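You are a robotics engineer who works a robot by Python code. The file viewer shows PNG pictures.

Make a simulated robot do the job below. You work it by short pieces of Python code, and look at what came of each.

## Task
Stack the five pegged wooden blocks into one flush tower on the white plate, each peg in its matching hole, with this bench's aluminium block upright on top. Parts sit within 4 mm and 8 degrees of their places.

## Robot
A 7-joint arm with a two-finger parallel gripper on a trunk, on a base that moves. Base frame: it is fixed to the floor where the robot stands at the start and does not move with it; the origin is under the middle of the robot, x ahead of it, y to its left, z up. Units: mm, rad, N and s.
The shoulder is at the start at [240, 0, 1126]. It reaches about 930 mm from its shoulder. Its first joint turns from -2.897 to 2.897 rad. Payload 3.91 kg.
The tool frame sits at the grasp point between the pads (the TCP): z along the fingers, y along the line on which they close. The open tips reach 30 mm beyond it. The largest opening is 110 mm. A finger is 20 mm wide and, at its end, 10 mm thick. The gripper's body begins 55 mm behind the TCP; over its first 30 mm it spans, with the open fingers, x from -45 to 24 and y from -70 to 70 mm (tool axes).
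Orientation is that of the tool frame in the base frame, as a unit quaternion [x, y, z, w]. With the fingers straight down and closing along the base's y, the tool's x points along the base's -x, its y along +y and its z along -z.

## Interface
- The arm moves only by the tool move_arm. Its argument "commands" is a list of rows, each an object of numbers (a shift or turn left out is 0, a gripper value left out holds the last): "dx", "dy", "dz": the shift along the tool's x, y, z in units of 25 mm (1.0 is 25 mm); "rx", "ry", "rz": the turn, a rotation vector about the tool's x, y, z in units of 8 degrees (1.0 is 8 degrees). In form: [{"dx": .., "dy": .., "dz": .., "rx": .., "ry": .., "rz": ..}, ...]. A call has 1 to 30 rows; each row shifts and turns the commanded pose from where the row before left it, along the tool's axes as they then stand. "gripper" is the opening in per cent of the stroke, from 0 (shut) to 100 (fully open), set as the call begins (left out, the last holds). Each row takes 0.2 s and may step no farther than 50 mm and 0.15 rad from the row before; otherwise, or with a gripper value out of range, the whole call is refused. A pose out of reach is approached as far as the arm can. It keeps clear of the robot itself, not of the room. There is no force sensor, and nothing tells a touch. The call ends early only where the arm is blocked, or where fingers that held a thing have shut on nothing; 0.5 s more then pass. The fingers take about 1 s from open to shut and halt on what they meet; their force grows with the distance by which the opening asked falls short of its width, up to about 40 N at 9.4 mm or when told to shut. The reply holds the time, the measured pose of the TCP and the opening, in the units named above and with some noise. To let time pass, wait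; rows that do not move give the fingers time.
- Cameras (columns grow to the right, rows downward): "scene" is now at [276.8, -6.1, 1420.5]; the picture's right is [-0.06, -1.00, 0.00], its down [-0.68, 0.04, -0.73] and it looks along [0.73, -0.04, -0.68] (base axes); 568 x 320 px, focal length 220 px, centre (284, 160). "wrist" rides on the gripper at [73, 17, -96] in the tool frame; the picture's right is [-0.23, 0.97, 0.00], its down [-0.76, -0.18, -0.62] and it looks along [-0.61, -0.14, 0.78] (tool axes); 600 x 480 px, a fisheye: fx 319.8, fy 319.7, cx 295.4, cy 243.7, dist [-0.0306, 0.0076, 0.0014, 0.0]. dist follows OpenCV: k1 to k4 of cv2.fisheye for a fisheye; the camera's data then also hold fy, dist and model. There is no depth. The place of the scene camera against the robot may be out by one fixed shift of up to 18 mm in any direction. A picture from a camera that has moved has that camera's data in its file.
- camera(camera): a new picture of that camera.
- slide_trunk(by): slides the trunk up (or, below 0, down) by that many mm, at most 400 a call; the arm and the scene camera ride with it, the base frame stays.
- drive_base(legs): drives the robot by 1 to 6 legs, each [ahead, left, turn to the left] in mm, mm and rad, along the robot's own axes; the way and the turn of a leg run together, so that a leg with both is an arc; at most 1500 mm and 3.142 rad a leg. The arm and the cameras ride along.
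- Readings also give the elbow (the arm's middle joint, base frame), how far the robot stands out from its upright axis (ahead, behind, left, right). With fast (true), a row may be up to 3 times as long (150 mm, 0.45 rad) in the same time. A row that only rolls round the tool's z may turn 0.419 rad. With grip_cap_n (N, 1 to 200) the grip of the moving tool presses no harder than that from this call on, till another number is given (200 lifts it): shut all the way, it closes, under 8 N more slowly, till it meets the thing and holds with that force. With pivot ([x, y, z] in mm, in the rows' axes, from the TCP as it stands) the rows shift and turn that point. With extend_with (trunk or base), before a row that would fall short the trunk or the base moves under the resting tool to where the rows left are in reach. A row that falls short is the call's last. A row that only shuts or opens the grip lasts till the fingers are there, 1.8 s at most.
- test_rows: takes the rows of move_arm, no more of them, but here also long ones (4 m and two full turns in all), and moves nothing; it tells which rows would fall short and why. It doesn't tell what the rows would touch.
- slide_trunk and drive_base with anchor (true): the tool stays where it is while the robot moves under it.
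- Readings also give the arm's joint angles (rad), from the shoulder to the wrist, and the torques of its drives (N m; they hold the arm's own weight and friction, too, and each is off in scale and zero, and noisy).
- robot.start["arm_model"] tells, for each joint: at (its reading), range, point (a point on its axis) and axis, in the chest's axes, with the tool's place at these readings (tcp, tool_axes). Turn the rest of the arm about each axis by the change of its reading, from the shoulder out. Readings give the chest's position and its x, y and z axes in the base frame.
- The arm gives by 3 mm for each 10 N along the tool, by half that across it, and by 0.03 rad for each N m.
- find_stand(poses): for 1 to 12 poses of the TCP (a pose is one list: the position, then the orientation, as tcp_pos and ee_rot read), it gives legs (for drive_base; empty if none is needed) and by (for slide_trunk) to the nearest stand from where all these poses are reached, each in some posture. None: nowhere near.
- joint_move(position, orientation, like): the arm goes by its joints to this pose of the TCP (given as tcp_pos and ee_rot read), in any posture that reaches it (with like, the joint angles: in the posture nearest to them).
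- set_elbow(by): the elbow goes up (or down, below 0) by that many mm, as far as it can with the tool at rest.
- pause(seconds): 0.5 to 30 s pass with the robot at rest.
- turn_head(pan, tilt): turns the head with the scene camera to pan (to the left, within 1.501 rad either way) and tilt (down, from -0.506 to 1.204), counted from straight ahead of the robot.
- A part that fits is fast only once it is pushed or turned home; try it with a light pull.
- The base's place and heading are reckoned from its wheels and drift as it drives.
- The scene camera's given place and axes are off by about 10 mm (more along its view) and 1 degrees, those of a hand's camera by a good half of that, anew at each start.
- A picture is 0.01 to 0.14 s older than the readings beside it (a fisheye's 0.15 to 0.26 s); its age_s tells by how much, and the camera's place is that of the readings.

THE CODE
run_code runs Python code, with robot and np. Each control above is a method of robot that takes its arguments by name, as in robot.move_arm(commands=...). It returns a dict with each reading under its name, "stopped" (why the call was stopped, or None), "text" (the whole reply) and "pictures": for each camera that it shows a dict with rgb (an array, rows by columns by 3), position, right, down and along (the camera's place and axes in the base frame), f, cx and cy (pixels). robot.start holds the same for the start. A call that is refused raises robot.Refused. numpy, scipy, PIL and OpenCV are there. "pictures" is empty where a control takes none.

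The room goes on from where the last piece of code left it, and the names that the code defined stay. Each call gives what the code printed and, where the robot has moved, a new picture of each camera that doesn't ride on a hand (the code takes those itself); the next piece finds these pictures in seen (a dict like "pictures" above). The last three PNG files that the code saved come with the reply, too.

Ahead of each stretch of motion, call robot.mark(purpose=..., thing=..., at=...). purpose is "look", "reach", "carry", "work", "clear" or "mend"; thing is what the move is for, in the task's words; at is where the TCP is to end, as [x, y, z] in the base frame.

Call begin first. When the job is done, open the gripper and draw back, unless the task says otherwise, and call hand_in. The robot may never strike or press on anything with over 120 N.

Request:
begin()

```text
The code runs in /workdir/runs/start0.
clock: 0.0
tcp_pos: [424.0, -244.1, 1146.4]
ee_rot: [0.0, 1.0, 0.0, 0.0]
width: 109.6
joint angles: [-0.438, 2.093, 1.066, 2.231, 0.862, 1.597, 1.203]
joint torques: [0.05, 10.24, -8.98, -4.15, 0.02, -0.07, -0.01]
elbow: [528.7, 97.7, 1320.7]
trunk travel left (down, up): [-641.0, 41.0]
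robot x, y, heading: [-1.9, 0.0, -0.001]
stands out: [605.0, 340.0, 340.0, 340.0]
chest position: [140.3, -0.1, 1126.7]
chest axes: [[1.0, 0.0, 0.0], [0.0, 1.0, 0.0], [0.0, 0.0, 1.0]]
head pan, tilt: [-0.056, 0.75]
at 0 s; pictures: scene
```

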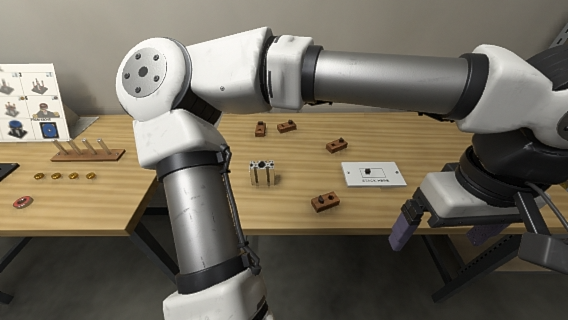

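```python
import numpy as np, cv2, json
from PIL import Image
print(robot.start.keys())
for k,v in robot.start.items():
    if k not in('pictures','text'): print(k, v)
s=robot.camera(camera='scene'); w=robot.camera(camera='wrist')
ps=s['pictures']['scene']; pw=w['pictures']['wrist']
print({k:v for k,v in ps.items() if k!='rgb'}); print({k:v for k,v in pw.items() if k!='rgb'})
Image.fromarray(ps['rgb']).resize((1704,960),Image.LANCZOS).save('s.png')
Image.fromarray(pw['rgb']).resize((1200,960),Image.LANCZOS).save('w.png')
```

```text
dict_keys(['stopped', 'text', 'clock', 'tcp_pos', 'ee_rot', 'width', 'joint angles', 'joint torques', 'elbow', 'trunk travel left (down, up)', 'robot x, y, heading', 'stands out', 'chest position', 'chest axes', 'head pan, tilt', 'pictures', 'arm_model'])
stopped None
clock 0.0
tcp_pos [424.0, -244.1, 1146.4]
ee_rot [0.0, 1.0, 0.0, 0.0]
width 109.6
joint angles [-0.438, 2.093, 1.066, 2.231, 0.862, 1.597, 1.203]
joint torques [0.05, 10.24, -8.98, -4.15, 0.02, -0.07, -0.01]
elbow [528.7, 97.7, 1320.7]
trunk travel left (down, up) [-641.0, 41.0]
robot x, y, heading [-1.9, 0.0, -0.001]
stands out [605.0, 340.0, 340.0, 340.0]
chest position [140.3, -0.1, 1126.7]
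chest axes [[1.0, 0.0, 0.0], [0.0, 1.0, 0.0], [0.0, 0.0, 1.0]]
head pan, tilt [-0.056, 0.75]
arm_model {'at': [-0.43843, 2.09248, 1.06675, 2.23018, 0.86237, 1.59628, 1.20323], 'range': [[-2.86234, 2.86234], [-1.15192, 2.16421], [-2.56563, 2.56563], [0.03491, 2.56563], [-2.86234, 2.86234], [-2.00713, 2.00713], [-3.00197, 3.00197]], 'point': [[100.0, 0.0, 100.0], [100.0, 0.0, 0.0], [184.8, 39.7, 53.8], [388.0, 100.9, 194.2], [371.8, -15.6, 220.1], [283.8, -244.0, 226.3], [283.8, -244.0, 156.3]], 'axis': [[0.0, 0.0, -1.0], [0.4245, -0.9054, 0.0], [0.785, 0.368, 0.4983], [0.6001, -0.252, -0.7592], [-0.3594, -0.9328, 0.0256], [0.9331, -0.3595, -0.0001], [-0.0001, -0.0001, -1.0]], 'slides': [False, False, False, False, False, False, False], 'tcp': [283.8, -244.0, 21.3], 'tool_axes': [[-1.0, 0.0002, 0.0001], [0.0002, 1.0, -0.0001], [-0.0001, -0.0001, -1.0]]}
{'position': array([ 276.8,   -6.1, 1420.5]), 'right': array([-0.0566, -0.9984,  0.    ]), 'down': array([-0.6814,  0.0387, -0.7309]), 'along': array([ 0.7297, -0.0414, -0.6825]), 'f': 219.6, 'cx': 284.0, 'cy': 160.0, 'age_s': 0.125}
{'position': array([ 351.2, -228.3, 1243.7]), 'right': array([ 2.277e-01,  9.737e-01, -4.000e-04]), 'down': array([ 0.7618, -0.178 ,  0.6229]), 'along': array([ 0.6066, -0.1421, -0.7822]), 'f': 319.8, 'cx': 295.4, 'cy': 243.7, 'fy': 319.7, 'dist': array([-0.0306,  0.0076,  0.0014,  0.    ]), 'model': 'fisheye', 'age_s': 0.177}
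at 0 s; pictures: s.png, w.png
```

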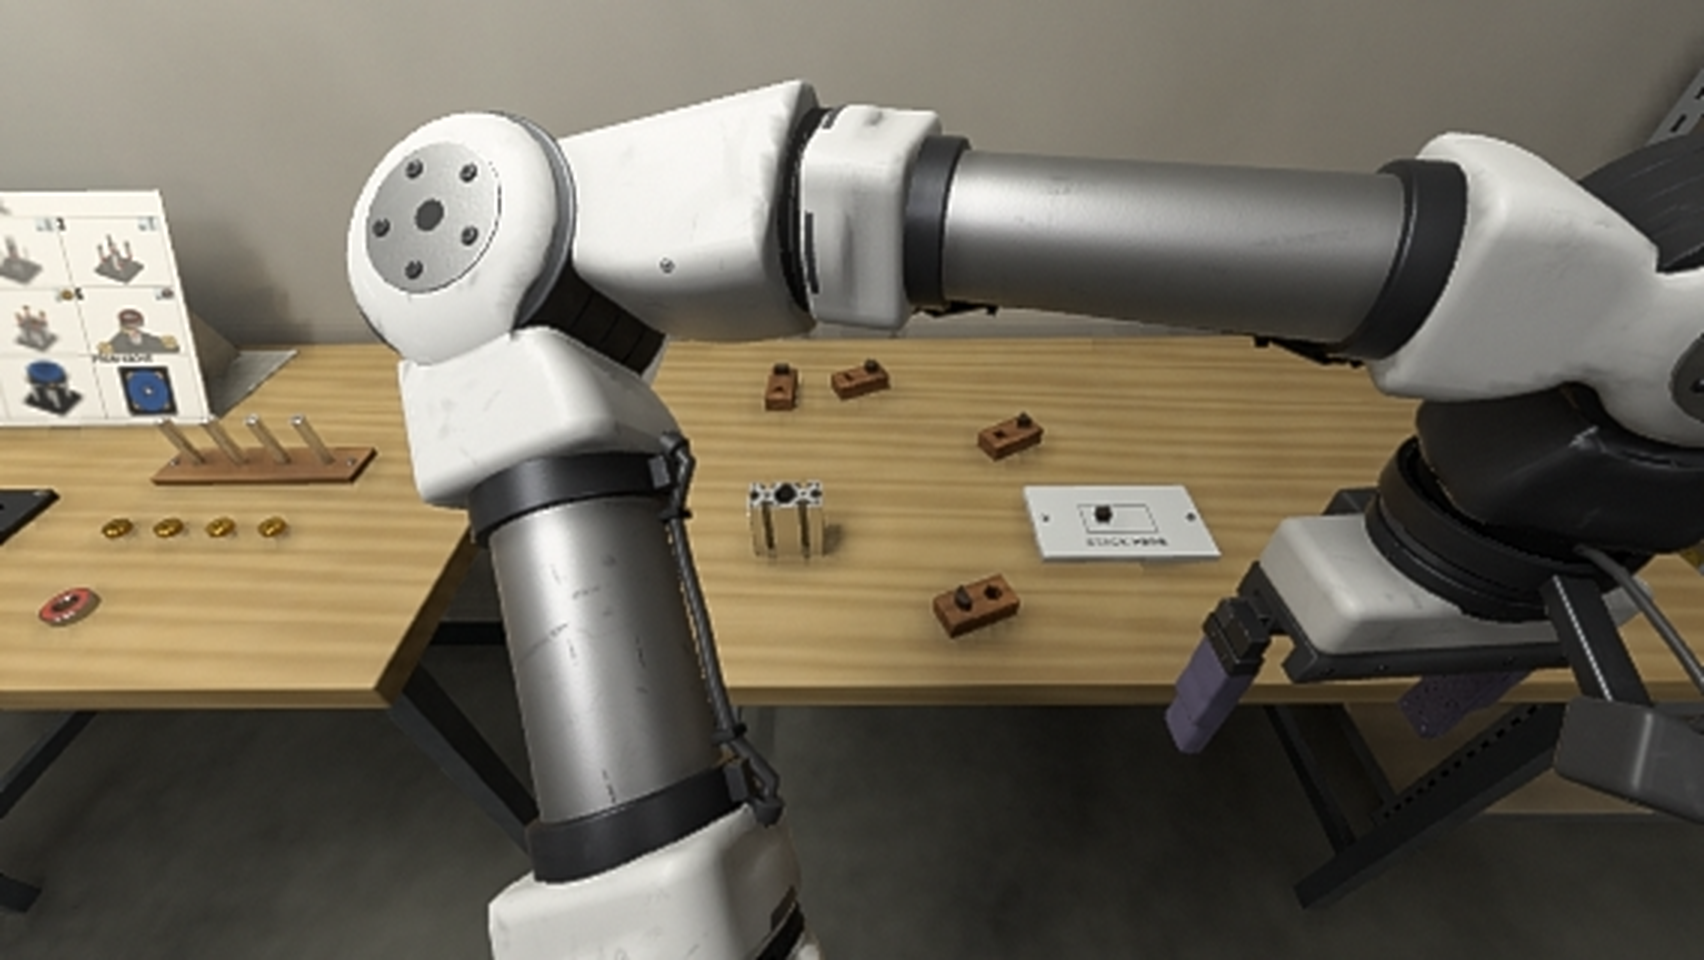

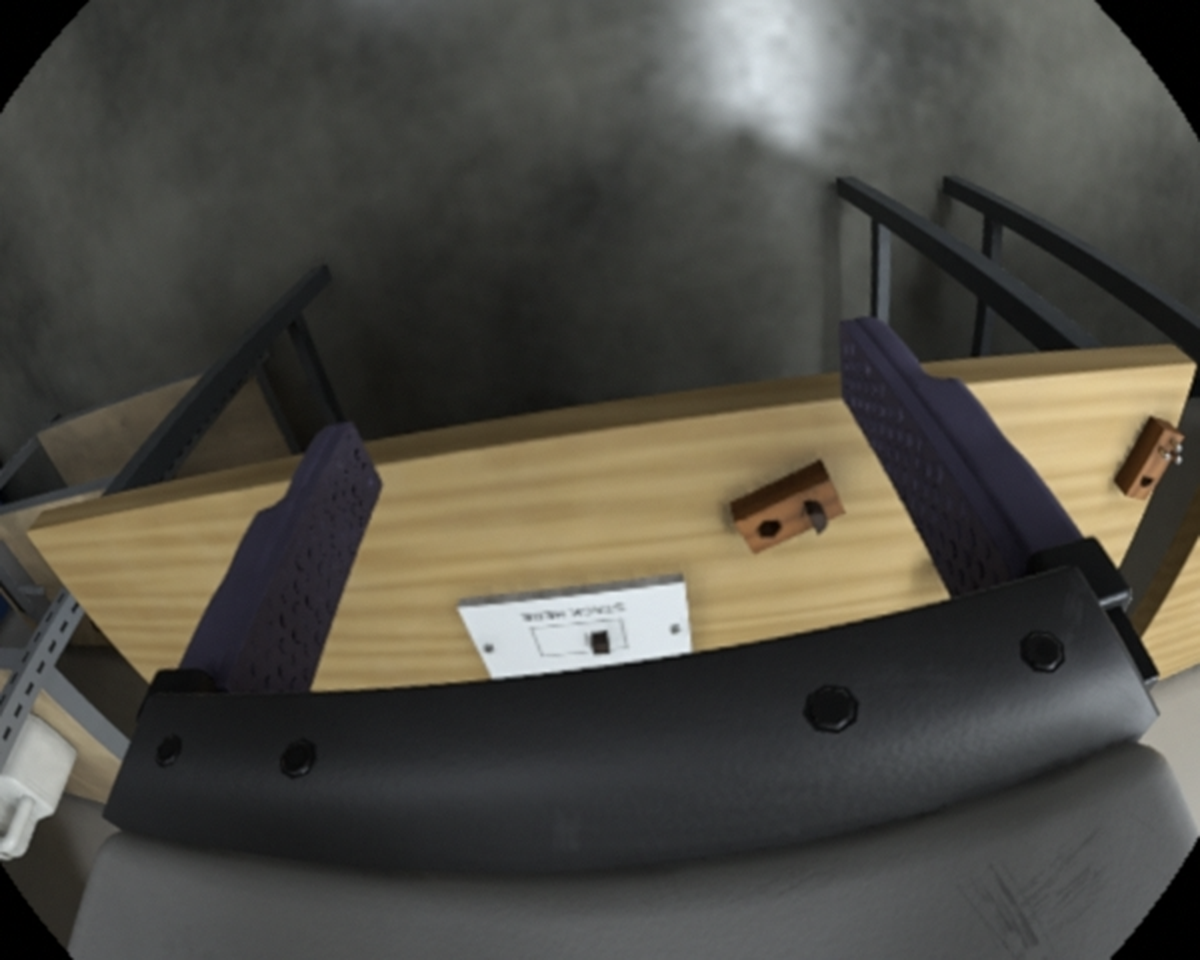

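```python
from scipy.spatial.transform import Rotation as Rot
def ray(p,u,v):
    if p.get('model')=='fisheye':
        K=np.array([[p['f'],0,p['cx']],[0,p['fy'],p['cy']],[0,0,1.]])
        xd=(u-p['cx'])/p['f']; yd=(v-p['cy'])/p['fy']; td=np.hypot(xd,yd); t=td; k=p['dist']
        for _ in range(20): t=td/(1+k[0]*t**2+k[1]*t**4+k[2]*t**6+k[3]*t**8)
        s=np.sin(t)/max(td,1e-9); d=np.array([xd*s,yd*s,np.cos(t)])
    else:
        d=np.array([(u-p['cx'])/p['f'],(v-p['cy'])/p['f'],1.]); d/=np.linalg.norm(d)
    return d[0]*np.array(p['right'])+d[1]*np.array(p['down'])+d[2]*np.array(p['along'])
def proj(p,X):
    X=np.asarray(X,float); D=X-np.array(p['position'])
    x=D@p['right'];y=D@p['down'];z=D@p['along']
    if p.get('model')=='fisheye':
        r=np.hypot(x,y); t=np.arctan2(r,z); k=p['dist']
        td=t*(1+k[0]*t**2+k[1]*t**4+k[2]*t**6+k[3]*t**8); s=td/np.maximum(r,1e-9)
        return np.stack([p['cx']+p['f']*x*s,p['cy']+p['fy']*y*s],-1)
    return np.stack([p['cx']+p['f']*x/z,p['cy']+p['f']*y/z],-1)
def onz(p,u,v,z):
    d=ray(p,u,v); o=np.array(p['position']); return o+d*(z-o[2])/d[2]
def tri(obs):
    A=np.zeros((3,3));b=np.zeros(3)
    for p,u,v in obs:
        d=ray(p,u,v); M=np.eye(3)-np.outer(d,d); A+=M; b+=M@np.array(p['position'])
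    X=np.linalg.solve(A,b)
    return X,[np.round(proj(p,X)-[u,v],1) for p,u,v in obs]
def shot(cam,n=6):
    L=[robot.camera(camera=cam) for _ in range(n)]
    p=dict(L[-1]['pictures'][cam])
    p['rgb']=np.mean([l['pictures'][cam]['rgb'].astype(float) for l in L],0).round().astype(np.uint8)
    for k in('position','right','down','along'): p[k]=np.mean([l['pictures'][cam][k] for l in L],0)
    p['r']={k:v for k,v in L[-1].items() if k!='pictures'}
    if 'tcp_pos' in L[-1]:
        p['tcp']=np.mean([l['tcp_pos'] for l in L],0); p['R']=Rot.from_quat([l['ee_rot'] for l in L]).mean().as_matrix()
    return p
def crop(p,u0,v0,u1,v1,s,name=None):
    im=Image.fromarray(p['rgb'][v0:v1,u0:u1]).resize(((u1-u0)*s,(v1-v0)*s),Image.BICUBIC)
    if name: im.save(name)
    return im
def ortho(p,c,z,half=60,s=6):
    # top view: up = +x, left = +y
    n=int(2*half*s); g=(np.arange(n)+.5)/s-half
    X=np.stack([c[0]-g[:,None]+0*g[None,:],c[1]-g[None,:]+0*g[:,None],np.full((n,n),float(z))],-1)
    uv=proj(p,X).astype(np.float32)
    return cv2.remap(p['rgb'],uv[...,0],uv[...,1],cv2.INTER_CUBIC)
S0=shot('scene',8); W0=shot('wrist',8)
print(S0['r'])
for a,b in [((1042/3,559/3),(683/2,578/2)),((1221/3,556/3),(459/2,604/2)),((1046/3,518/3),(675/2,629/2)),((1191/3,517/3),(489/2,648/2)),((993/3,592/3),(769/2,528/2))]:
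    print(tri([(S0,a[0]-.33,a[1]-.33),(W0,b[0]-.25,b[1]-.25)]))
crop(S0,235,105,415,225,8,'s.png'); crop(W0,220,190,600,350,4,'w.png')
```

```text
{'stopped': None, 'text': 'taken', 'taken': ''}
(array([ 729.44706844, -238.08276897,  882.70997375]), [array([ 1. , -2.5]), array([ 1.3, -5.1])])
(array([ 711.4729755 , -423.23773635,  893.10749612]), [array([ 1.3, -1.9]), array([ 1.7, -3.7])])
(array([ 773.19840938, -251.70651707,  899.42827679]), [array([ 1.2, -2.4]), array([ 1.6, -4.8])])
(array([ 764.14692489, -413.26322137,  899.83263851]), [array([ 1.7, -2.1]), array([ 2.3, -4.2])])
(array([ 673.65710807, -168.99644428,  901.79493835]), [array([ 0.7, -2.4]), array([ 0.8, -5. ])])
at 0 s; pictures: s.png, w.png
```

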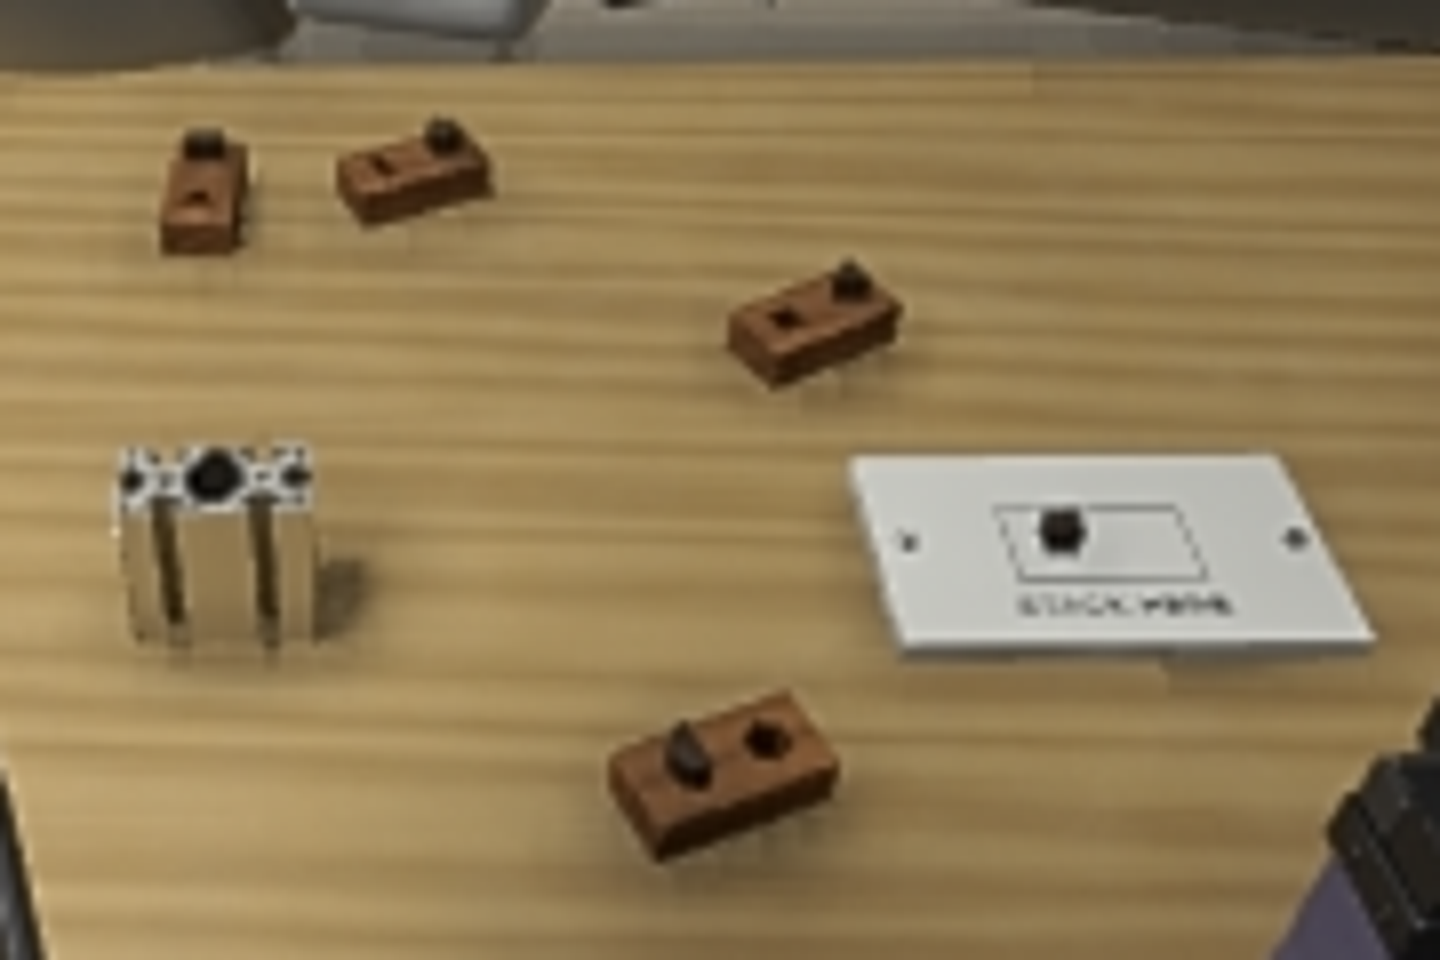

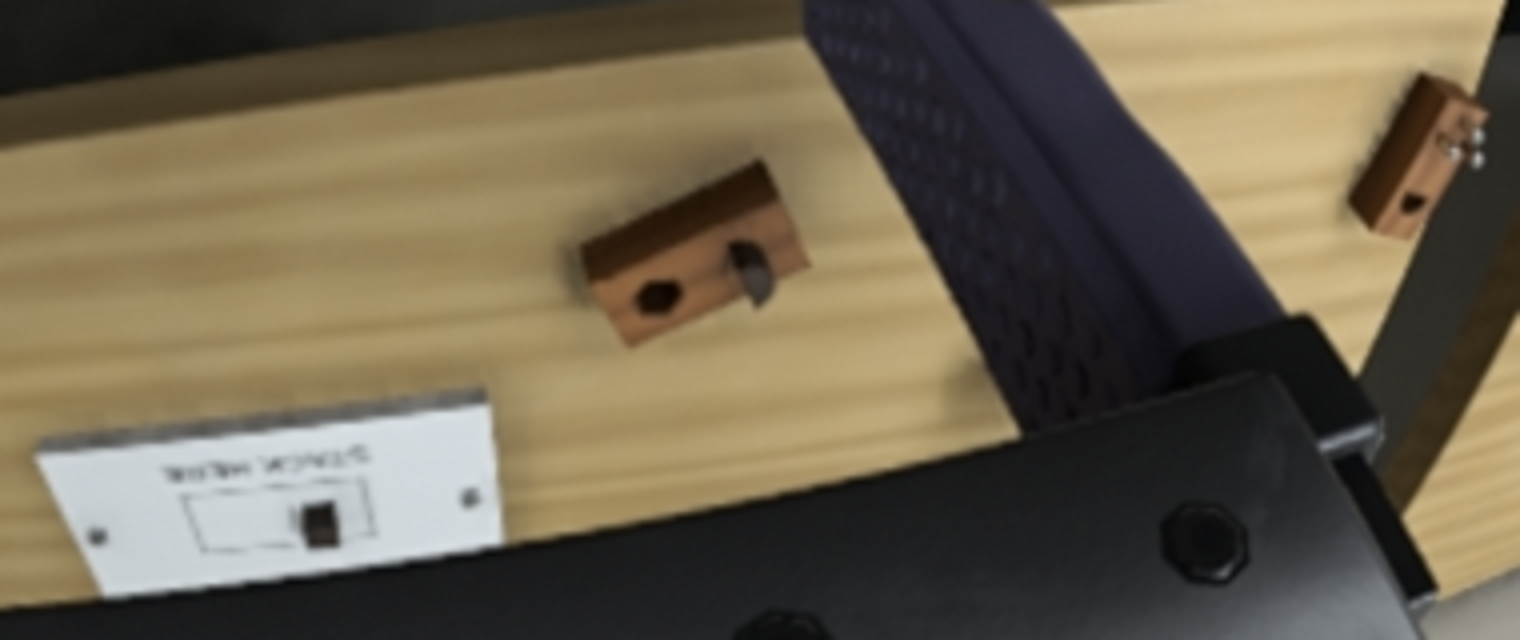

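```python
P={'tri':(260.5,128),'half':(286.5,125.5),'sq':(336.5,144),'hex':(325.3,199.5),'plate':(372.5,172.5),'alu':(263,182)}
for z in (870,890):
    print(z)
    for k,(u,v) in P.items(): print(k,onz(S0,u,v,z+(20 if k not in('plate','alu') else 0)).round(0))
    print('last',onz(W0,578,232,z+20).round(0), 'hex',onz(W0,395,258,z+20).round(0),'plate',onz(W0,290,318.5,z).round(0))
    print('edge',[onz(S0,u,v,z).round(0) for u,v in [(250,228),(380,227),(125,229),(160,175),(300,113),(400,113)]], [onz(W0,u,v,z).round(0) for u,v in [(15,264),(596,181),(300,217)]])
ims=[ortho(S0,onz(S0,*P[k],905),905,60,4) for k in P]
Image.fromarray(np.vstack([np.hstack(ims[:3]),np.hstack(ims[3:])])).save('o.png')
```

```text
870
tri [1046.   49.  890.]
half [1058.  -61.  890.]
sq [ 922. -245.  890.]
hex [ 666. -151.  890.]
plate [ 785. -342.  870.]
alu [763.  36. 870.]
last [722. 248. 890.] hex [ 687. -151.  890.] plate [ 814. -347.  870.]
edge [array([596.,  70., 870.]), array([ 579., -289.,  870.]), array([613., 413., 870.]), array([814., 388., 870.]), array([1189., -134.,  870.]), array([1162., -610.,  870.])] [array([ 553., -935.,  870.]), array([623., 285., 870.]), array([ 596., -279.,  870.])]
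890
tri [1017.   47.  910.]
half [1029.  -59.  910.]
sq [ 898. -236.  910.]
hex [ 651. -145.  910.]
plate [ 766. -330.  890.]
alu [745.  35. 890.]
last [701. 221. 910.] hex [ 668. -156.  910.] plate [ 789. -341.  890.]
edge [array([585.,  67., 890.]), array([ 568., -279.,  890.]), array([601., 397., 890.]), array([795., 374., 890.]), array([1156., -130.,  890.]), array([1130., -588.,  890.])] [array([ 542., -897.,  890.]), array([608., 258., 890.]), array([ 583., -276.,  890.])]
at 0 s; pictures: o.png
```

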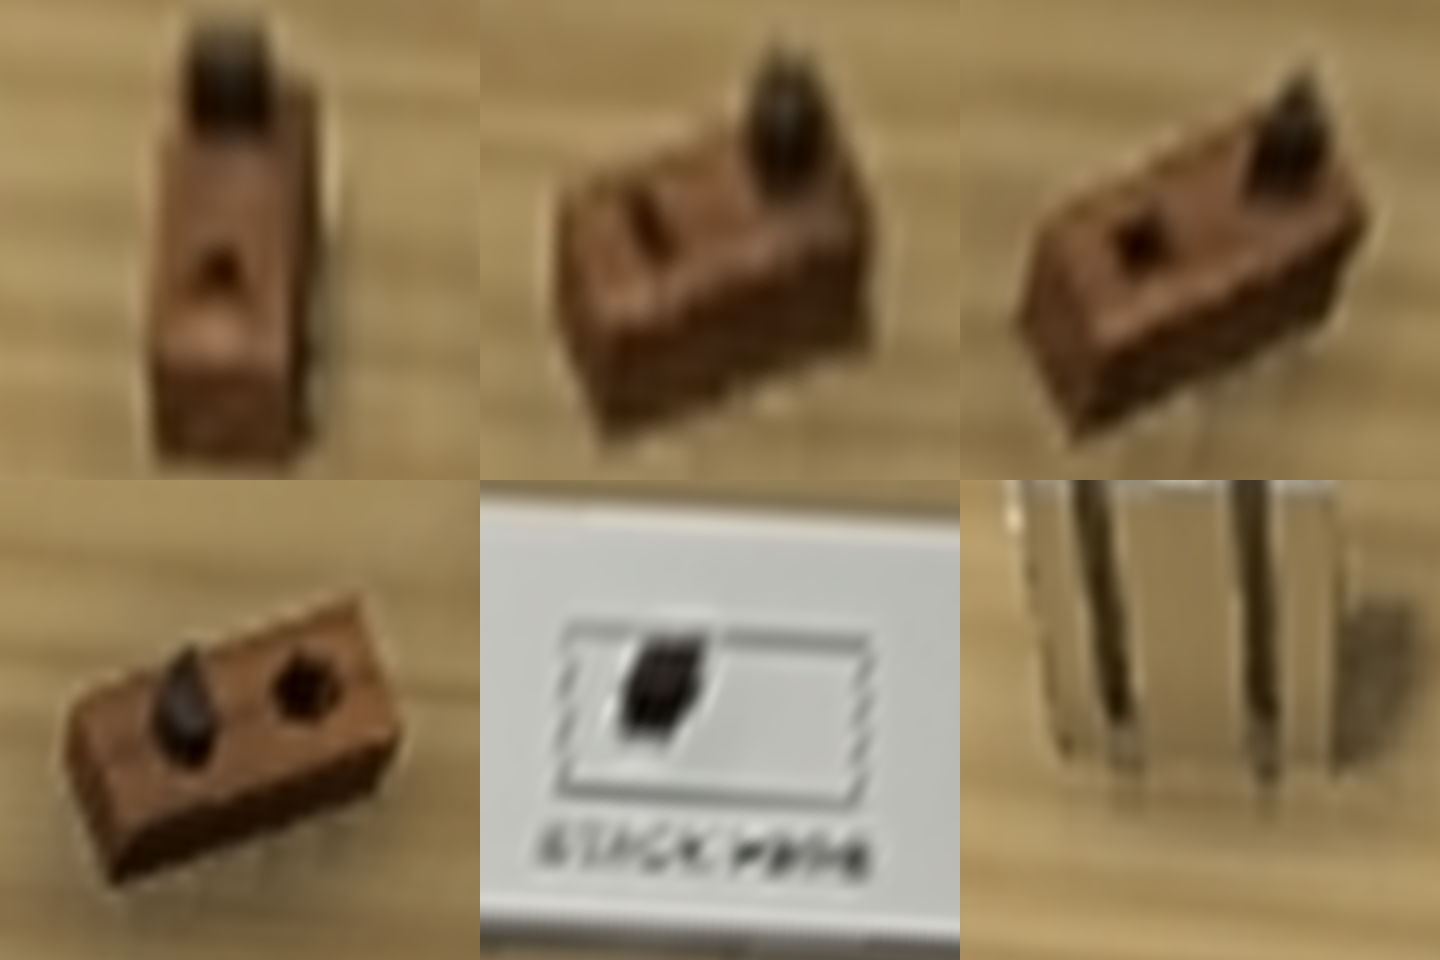

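```python
R0=np.diag([-1.,1,-1])
def RY(psi): return Rot.from_euler('z',psi,degrees=True).as_matrix()@R0
def Q(psi): return list(Rot.from_matrix(RY(psi)).as_quat())
print(onz(W0,573,241,905),onz(W0,582,226,905))
poses=[[915,-240,915]+Q(31),[1050,50,915]+Q(90),[1060,-60,915]+Q(20),[1060,-60,1020]+Q(20),[665,-150,915]+Q(20),[710,235,915]+Q(90),[750,35,960]+Q(180),[785,-340,925]+Q(0),[785,-340,950]+Q(180),[785,-340,1130]+Q(180)]
r=robot.find_stand(poses=poses); print(r)
```

```text
[726.53520084 221.30219364 905.        ] [693.38847853 234.27284761 905.        ]
{'stopped': None, 'text': 'legs: [[225.0, 75.0, 0.0]]\nby: 0.0', 'legs': [[225.0, 75.0, 0.0]], 'by': 0.0, 'pictures': {}}
at 0 s; pictures: scene
```

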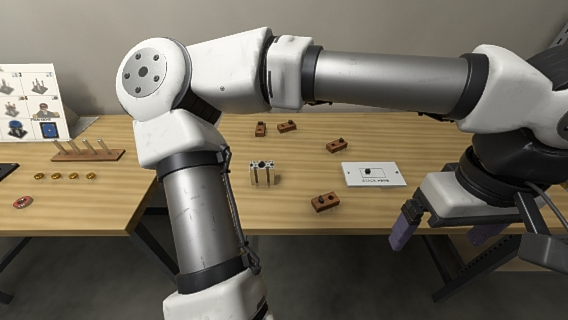

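```python
AM=robot.start['arm_model']
def fk(q,chest=(140,0,1126.7)):
    R=np.eye(3);t=np.zeros(3);pts=[]
    for i in range(7):
        a=np.array(AM['axis'][i]);p=np.array(AM['point'][i])
        pts.append(R@p+t+chest)
        Ri=Rot.from_rotvec(a/np.linalg.norm(a)*(q[i]-AM['at'][i])).as_matrix()
        t=R@(p-Ri@p)+t;R=R@Ri
    return R@np.array(AM['tcp'])+t+chest,R@np.array(AM['tool_axes']).T,np.array(pts)
print(fk([0,np.pi/2,0,0,0,0,0]))
for p in poses: print(np.round(p[:3]),robot.find_stand(poses=[p])['text'].replace('\n',' '))
from scipy.optimize import least_squares
lo,hi=np.array(AM['range']).T
def ik(pos,R,q0,chest):
    def f(q):
        t,Rr,_=fk(q,chest); return np.r_[(t-pos)/100,Rot.from_matrix(Rr@R.T).as_rotvec(),0.003*(q-q0)]
    s=least_squares(f,np.clip(q0,lo+1e-3,hi-1e-3),bounds=(lo,hi)); return s.x,np.linalg.norm(s.fun[:6])
for d in [(170,0),(200,0),(200,-40)]:
    print(d); q=np.array(AM['at'])
    for p in poses:
        q1,e=ik(np.array(p[:3]),Rot.from_quat(p[3:]).as_matrix(),np.r_[q[:6],0],np.array([140+d[0],d[1],1126.7])); print(np.round(p[:3]),q1.round(2),round(e,3))
```

```text
(array([1.16499662e+03, 4.68884839e-02, 1.12677282e+03]), array([[ 1.62828679e-05,  3.45768552e-05,  1.00000001e+00],
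       [ 7.48830410e-05,  1.00000002e+00, -3.45980756e-05],
       [-1.00000002e+00,  7.48936040e-05,  1.63002769e-05]]), array([[ 2.40000000e+02,  0.00000000e+00,  1.22670000e+03],
       [ 2.40000000e+02,  0.00000000e+00,  1.12670000e+03],
       [ 3.47988734e+02, -5.41447816e-02,  1.12668251e+03],
       [ 5.99990882e+02,  1.20108031e-02,  1.16193521e+03],
       [ 7.15151787e+02,  3.89096727e-02,  1.12667241e+03],
       [ 9.59996624e+02,  4.44952832e-02,  1.12674693e+03],
       [ 1.02999662e+03,  3.80575352e-02,  1.12675712e+03]]))
[ 915 -240  915] legs: [[150.0, 0.0, 0.0]] by: 0.0
[1050   50  915] legs: [[225.0, 75.0, 0.0]] by: 0.0
[1060  -60  915] legs: [[300.0, 0.0, 0.0]] by: 0.0
[1060  -60 1020] legs: [[300.0, 0.0, 0.0]] by: 0.0
[ 665 -150  915] legs: [] by: 0.0
[710 235 915] legs: [] by: 0.0
[750  35 960] legs: [] by: 0.0
[ 785 -340  925] legs: [[75.0, 0.0, 0.0]] by: 0.0
[ 785 -340  950] legs: [[75.0, 0.0, 0.0]] by: 0.0
[ 785 -340 1130] legs: [[75.0, -75.0, 0.0]] by: 0.0
(170, 0)
[ 915 -240  915] [-0.33  1.69  1.71  1.57  1.45  1.43  1.38] 0.0
[1050   50  915] [-0.65  1.66  1.73  1.15  1.42  1.46  1.08] 0.0
[1060  -60  915] [-0.45  1.64  1.7   1.09  1.45  1.49  2.16] 0.0
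[1060  -60 1020] [-0.43  1.76  1.6   1.04  1.4   1.64  2.18] 0.0
[ 665 -150  915] [-0.7   1.8   1.67  2.49  1.51  1.33  1.02] 0.0
[710 235 915] [-1.76  1.82  1.72  2.23  1.45  1.3   1.13] 0.0
[750  35 960] [-1.28  2.05  1.65  2.35  1.27  1.19 -0.98] 0.0
[ 785 -340  925] [-0.15  1.71  1.68  1.79  1.45  1.44  1.52] 0.0
[ 785 -340  950] [-0.13  1.93  1.8   1.78  1.26  1.29 -1.57] 0.0
[ 785 -340 1130] [-0.16  2.16  1.58  1.62  0.98  1.54 -1.44] 0.0
(200, 0)
[ 915 -240  915] [-0.36  1.7   1.71  1.68  1.45  1.42  1.3 ] 0.0
[1050   50  915] [-0.73  1.68  1.74  1.32  1.42  1.44  1.  ] 0.0
[1060  -60  915] [-0.53  1.65  1.7   1.26  1.45  1.47  2.07] 0.0
[1060  -60 1020] [-0.52  1.76  1.57  1.22  1.39  1.63  2.09] 0.0
[ 665 -150  915] [-0.68  1.83  1.68  2.57  1.51  1.3   0.93] 0.007
[710 235 915] [-1.85  1.84  1.71  2.3   1.46  1.29  1.15] 0.0
[750  35 960] [-1.35  2.05  1.62  2.44  1.28  1.18 -1.02] 0.0
[ 785 -340  925] [-0.15  1.72  1.67  1.87  1.46  1.43  1.44] 0.0
[ 785 -340  950] [-0.12  1.96  1.8   1.87  1.25  1.26 -1.65] 0.0
[ 785 -340 1130] [-0.18  2.16  1.53  1.7   0.98  1.53 -1.52] 0.0
(200, -40)
[ 915 -240  915] [-0.47  1.71  1.71  1.75  1.45  1.41  1.33] 0.0
[1050   50  915] [-0.78  1.68  1.74  1.3   1.42  1.44  1.08] 0.0
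[1060  -60  915] [-0.6   1.66  1.7   1.28  1.45  1.47  2.13] 0.0
[1060  -60 1020] [-0.59  1.76  1.57  1.23  1.39  1.63  2.15] 0.0
[ 665 -150  915] [-0.75  2.16  1.81  2.57  1.3   0.99  1.16] 0.095
[710 235 915] [-1.88  1.82  1.72  2.21  1.45  1.3   1.27] 0.0
[750  35 960] [-1.46  2.02  1.61  2.42  1.29  1.21 -0.89] 0.0
[ 785 -340  925] [-0.26  1.73  1.67  1.97  1.46  1.42  1.45] 0.0
[ 785 -340  950] [-0.24  1.99  1.79  1.97  1.25  1.22 -1.63] 0.0
[ 785 -340 1130] [-0.31  2.16  1.47  1.8   0.97  1.53 -1.51] 0.0
at 0 s; pictures: scene
```

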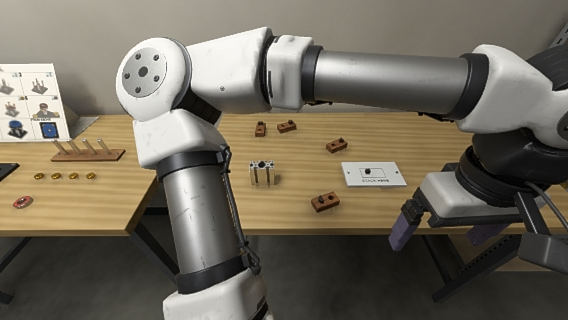

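```python
robot.mark(purpose='reach',thing='wooden block with the square hole',at=[600,-220,1146])
r=robot.drive_base(legs=[[178,22,0]]); print(r['text'])
last=r
S1=shot('scene',8); W1=shot('wrist',8)
print({k:v for k,v in W1.items() if k!='rgb'})
crop(S1,0,0,568,320,3,'s.png'); crop(W1,0,0,600,480,2,'w.png')
```

```text
clock: 1.8
tcp_pos: [596.9, -222.7, 1146.5]
ee_rot: [0.002, 1.0, 0.0, 0.0]
width: 109.6
joint angles: [-0.438, 2.093, 1.066, 2.231, 0.862, 1.597, 1.203]
joint torques: [0.29, 9.88, -8.9, -4.37, 0.05, -0.01, 0.05]
elbow: [700.6, 122.6, 1319.5]
trunk travel left (down, up): [-641.0, 41.0]
robot x, y, heading: [170.8, 22.3, -0.006]
stands out: [606.0, 340.0, 340.0, 340.0]
chest position: [313.7, 21.7, 1125.7]
chest axes: [[1.0, -0.0025, -0.0006], [0.0025, 1.0, 0.0], [0.0006, 0.0, 1.0]]
head pan, tilt: [-0.056, 0.75]
{'position': array([ 524.1, -206. , 1243.4]), 'right': array([ 0.2287,  0.9735, -0.0013]), 'down': array([ 0.7618, -0.1781,  0.6228]), 'along': array([ 0.6061, -0.1435, -0.7823]), 'f': 319.8, 'cx': 295.4, 'cy': 243.7, 'fy': 319.7, 'dist': array([-0.0306,  0.0076,  0.0014,  0.    ]), 'model': 'fisheye', 'age_s': 0.195, 'r': {'stopped': None, 'text': 'taken', 'taken': ''}}
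at 2 s; pictures: scene, s.png, w.png
```

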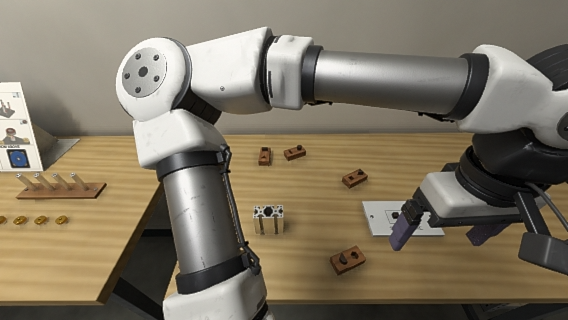

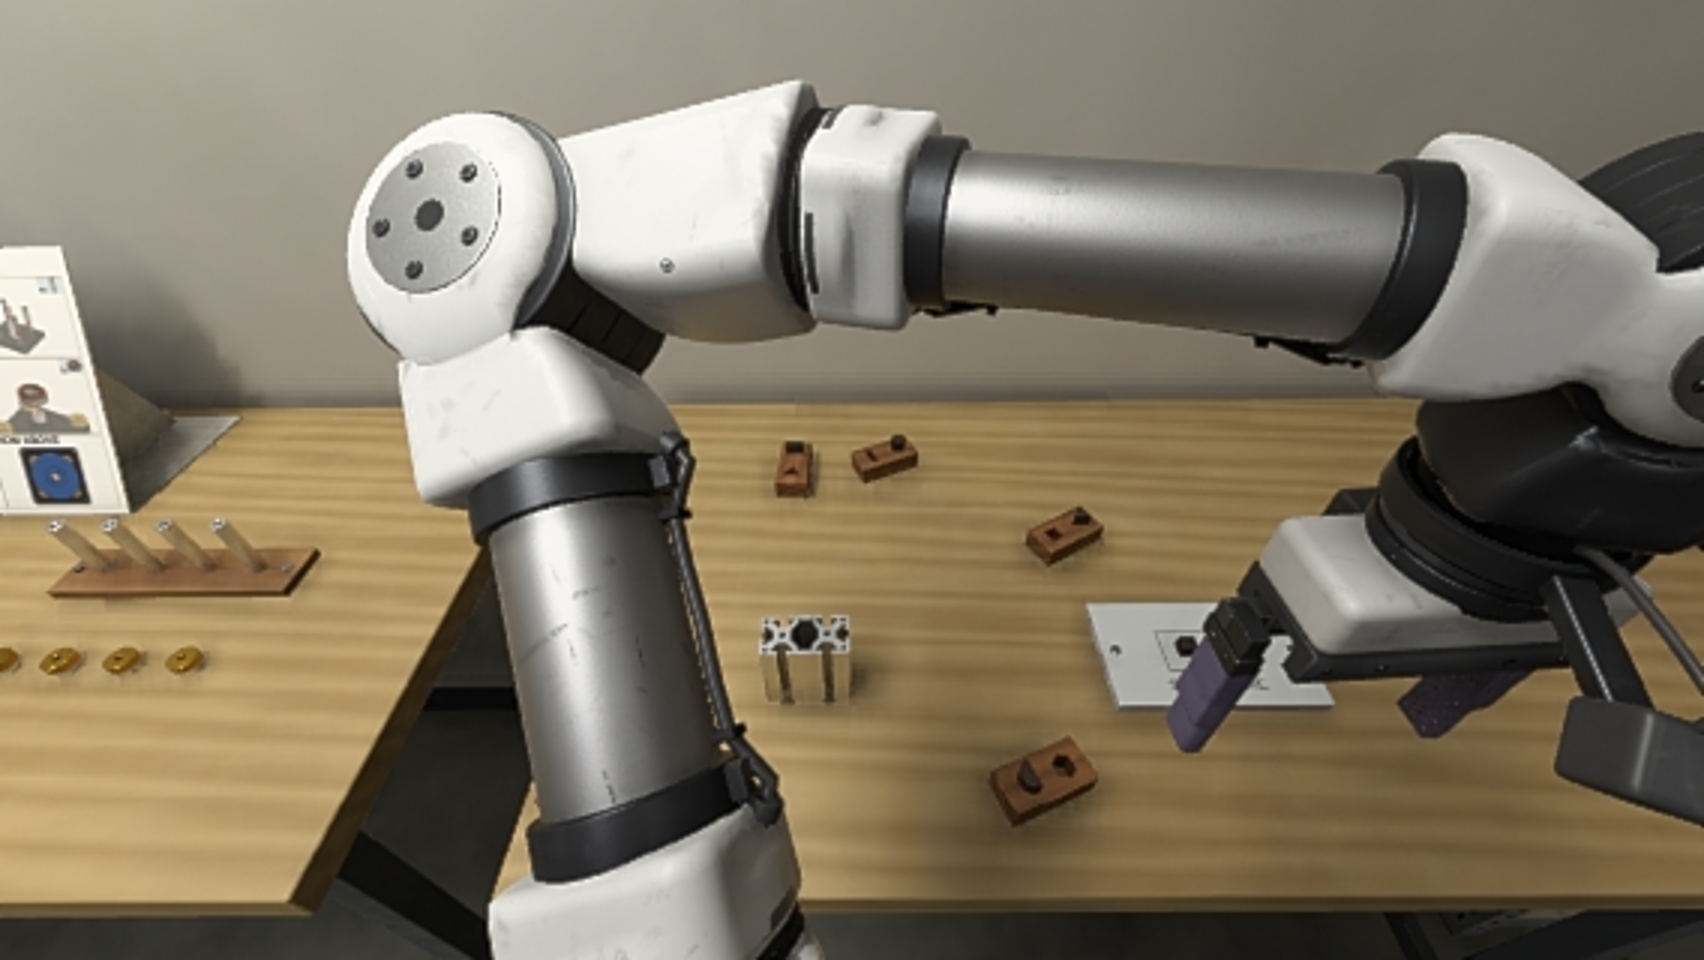

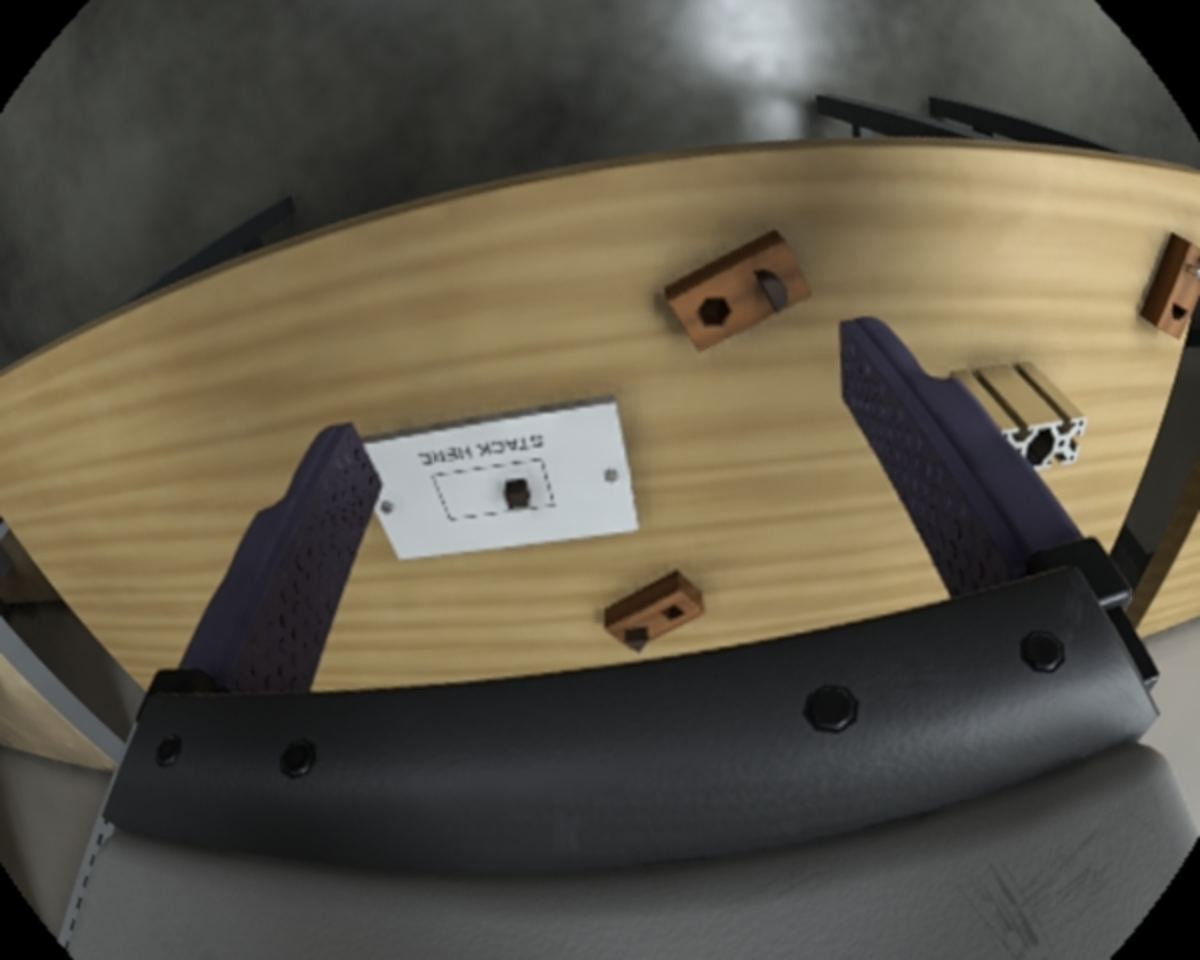

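```python
for n,a,b in [('pc',(683,581),(615,402)),('s1',(675,629),(611,475)),('s2',(489,648),(387,507)),('hexhole',(769,528),(714,312)),('hexc',(755,553),(702,350)),('hexc2',(844,512),(811,293))]:
    print(n,tri([(W0,a[0]/2-.25,a[1]/2-.25),(W1,b[0]/2-.25,b[1]/2-.25)]))
for n,a,b in [('pc',(1042,557),(1118,705)),('pc2',(1024,487),(1087,604)),('s1',(1046,518),(1115,650)),('hexhole',(993,592),(1065,766)),('sqhole',(999,434),(1053,534))]:
    print(n,tri([(S0,a[0]/3-.33,a[1]/3-.33),(S1,b[0]/3-.33,b[1]/3-.33)]))
L=[robot.camera(camera='wrist')['pictures']['wrist'] for _ in range(6)]
for l in L: print(l['position'],l['right'],l['along'])
crop(S1,245,135,405,285,8,'s.png'); crop(W1,170,100,430,340,5,'w.png'); crop(W1,470,100,600,250,7,'w2.png')
```

```text
pc (array([ 728.83425974, -240.45388688,  896.99342623]), [array([ 0.7, -0.2]), array([-0.9,  0.4])])
s1 (array([ 780.55653907, -254.44816361,  902.96850636]), [array([ 0.7, -0.3]), array([-1. ,  0.5])])
s2 (array([ 774.56377573, -420.33768759,  899.60789444]), [array([ 0.5, -0.4]), array([-0.7,  0.6])])
hexhole (array([ 673.43056216, -171.52986129,  912.11897242]), [array([ 0.6, -0. ]), array([-0.7,  0.2])])
hexc (array([ 696.01425722, -182.59197927,  912.33153549]), [array([ 1. , -0.2]), array([-1.3,  0.3])])
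hexc2 (array([ 670.57642922, -114.33156118,  913.71444573]), [array([0.7, 0. ]), array([-0.9,  0.1])])
pc (array([ 725.55176091, -234.83506044,  878.9640207 ]), [array([ 0.1, -0.1]), array([-0.1,  0.1])])
pc2 (array([ 833.21574327, -241.77278282,  880.00566795]), [array([ 0. , -0.1]), array([-0. ,  0.1])])
s1 (array([ 779.58485219, -252.18958282,  881.11138322]), [array([-0.3,  0.1]), array([ 0.4, -0.1])])
hexhole (array([ 667.23527223, -165.92265707,  898.88819047]), [array([-0., -0.]), array([0.1, 0.1])])
sqhole (array([ 912.76209017, -226.39406973,  897.46861737]), [array([-0. , -0.1]), array([0. , 0.1])])
[ 524.1 -206.  1243.4] [ 0.2287  0.9735 -0.0013] [ 0.6061 -0.1435 -0.7823]
[ 524.1 -206.  1243.4] [ 0.2287  0.9735 -0.0013] [ 0.6061 -0.1435 -0.7823]
[ 524.1 -206.  1243.4] [ 0.2287  0.9735 -0.0013] [ 0.6061 -0.1435 -0.7823]
[ 524.1 -206.  1243.4] [ 0.2287  0.9735 -0.0013] [ 0.6061 -0.1435 -0.7823]
[ 524.1 -206.  1243.4] [ 0.2287  0.9735 -0.0013] [ 0.6061 -0.1435 -0.7823]
[ 524.1 -206.  1243.4] [ 0.2287  0.9735 -0.0013] [ 0.6061 -0.1435 -0.7823]
at 2 s; pictures: s.png, w.png, w2.png
```

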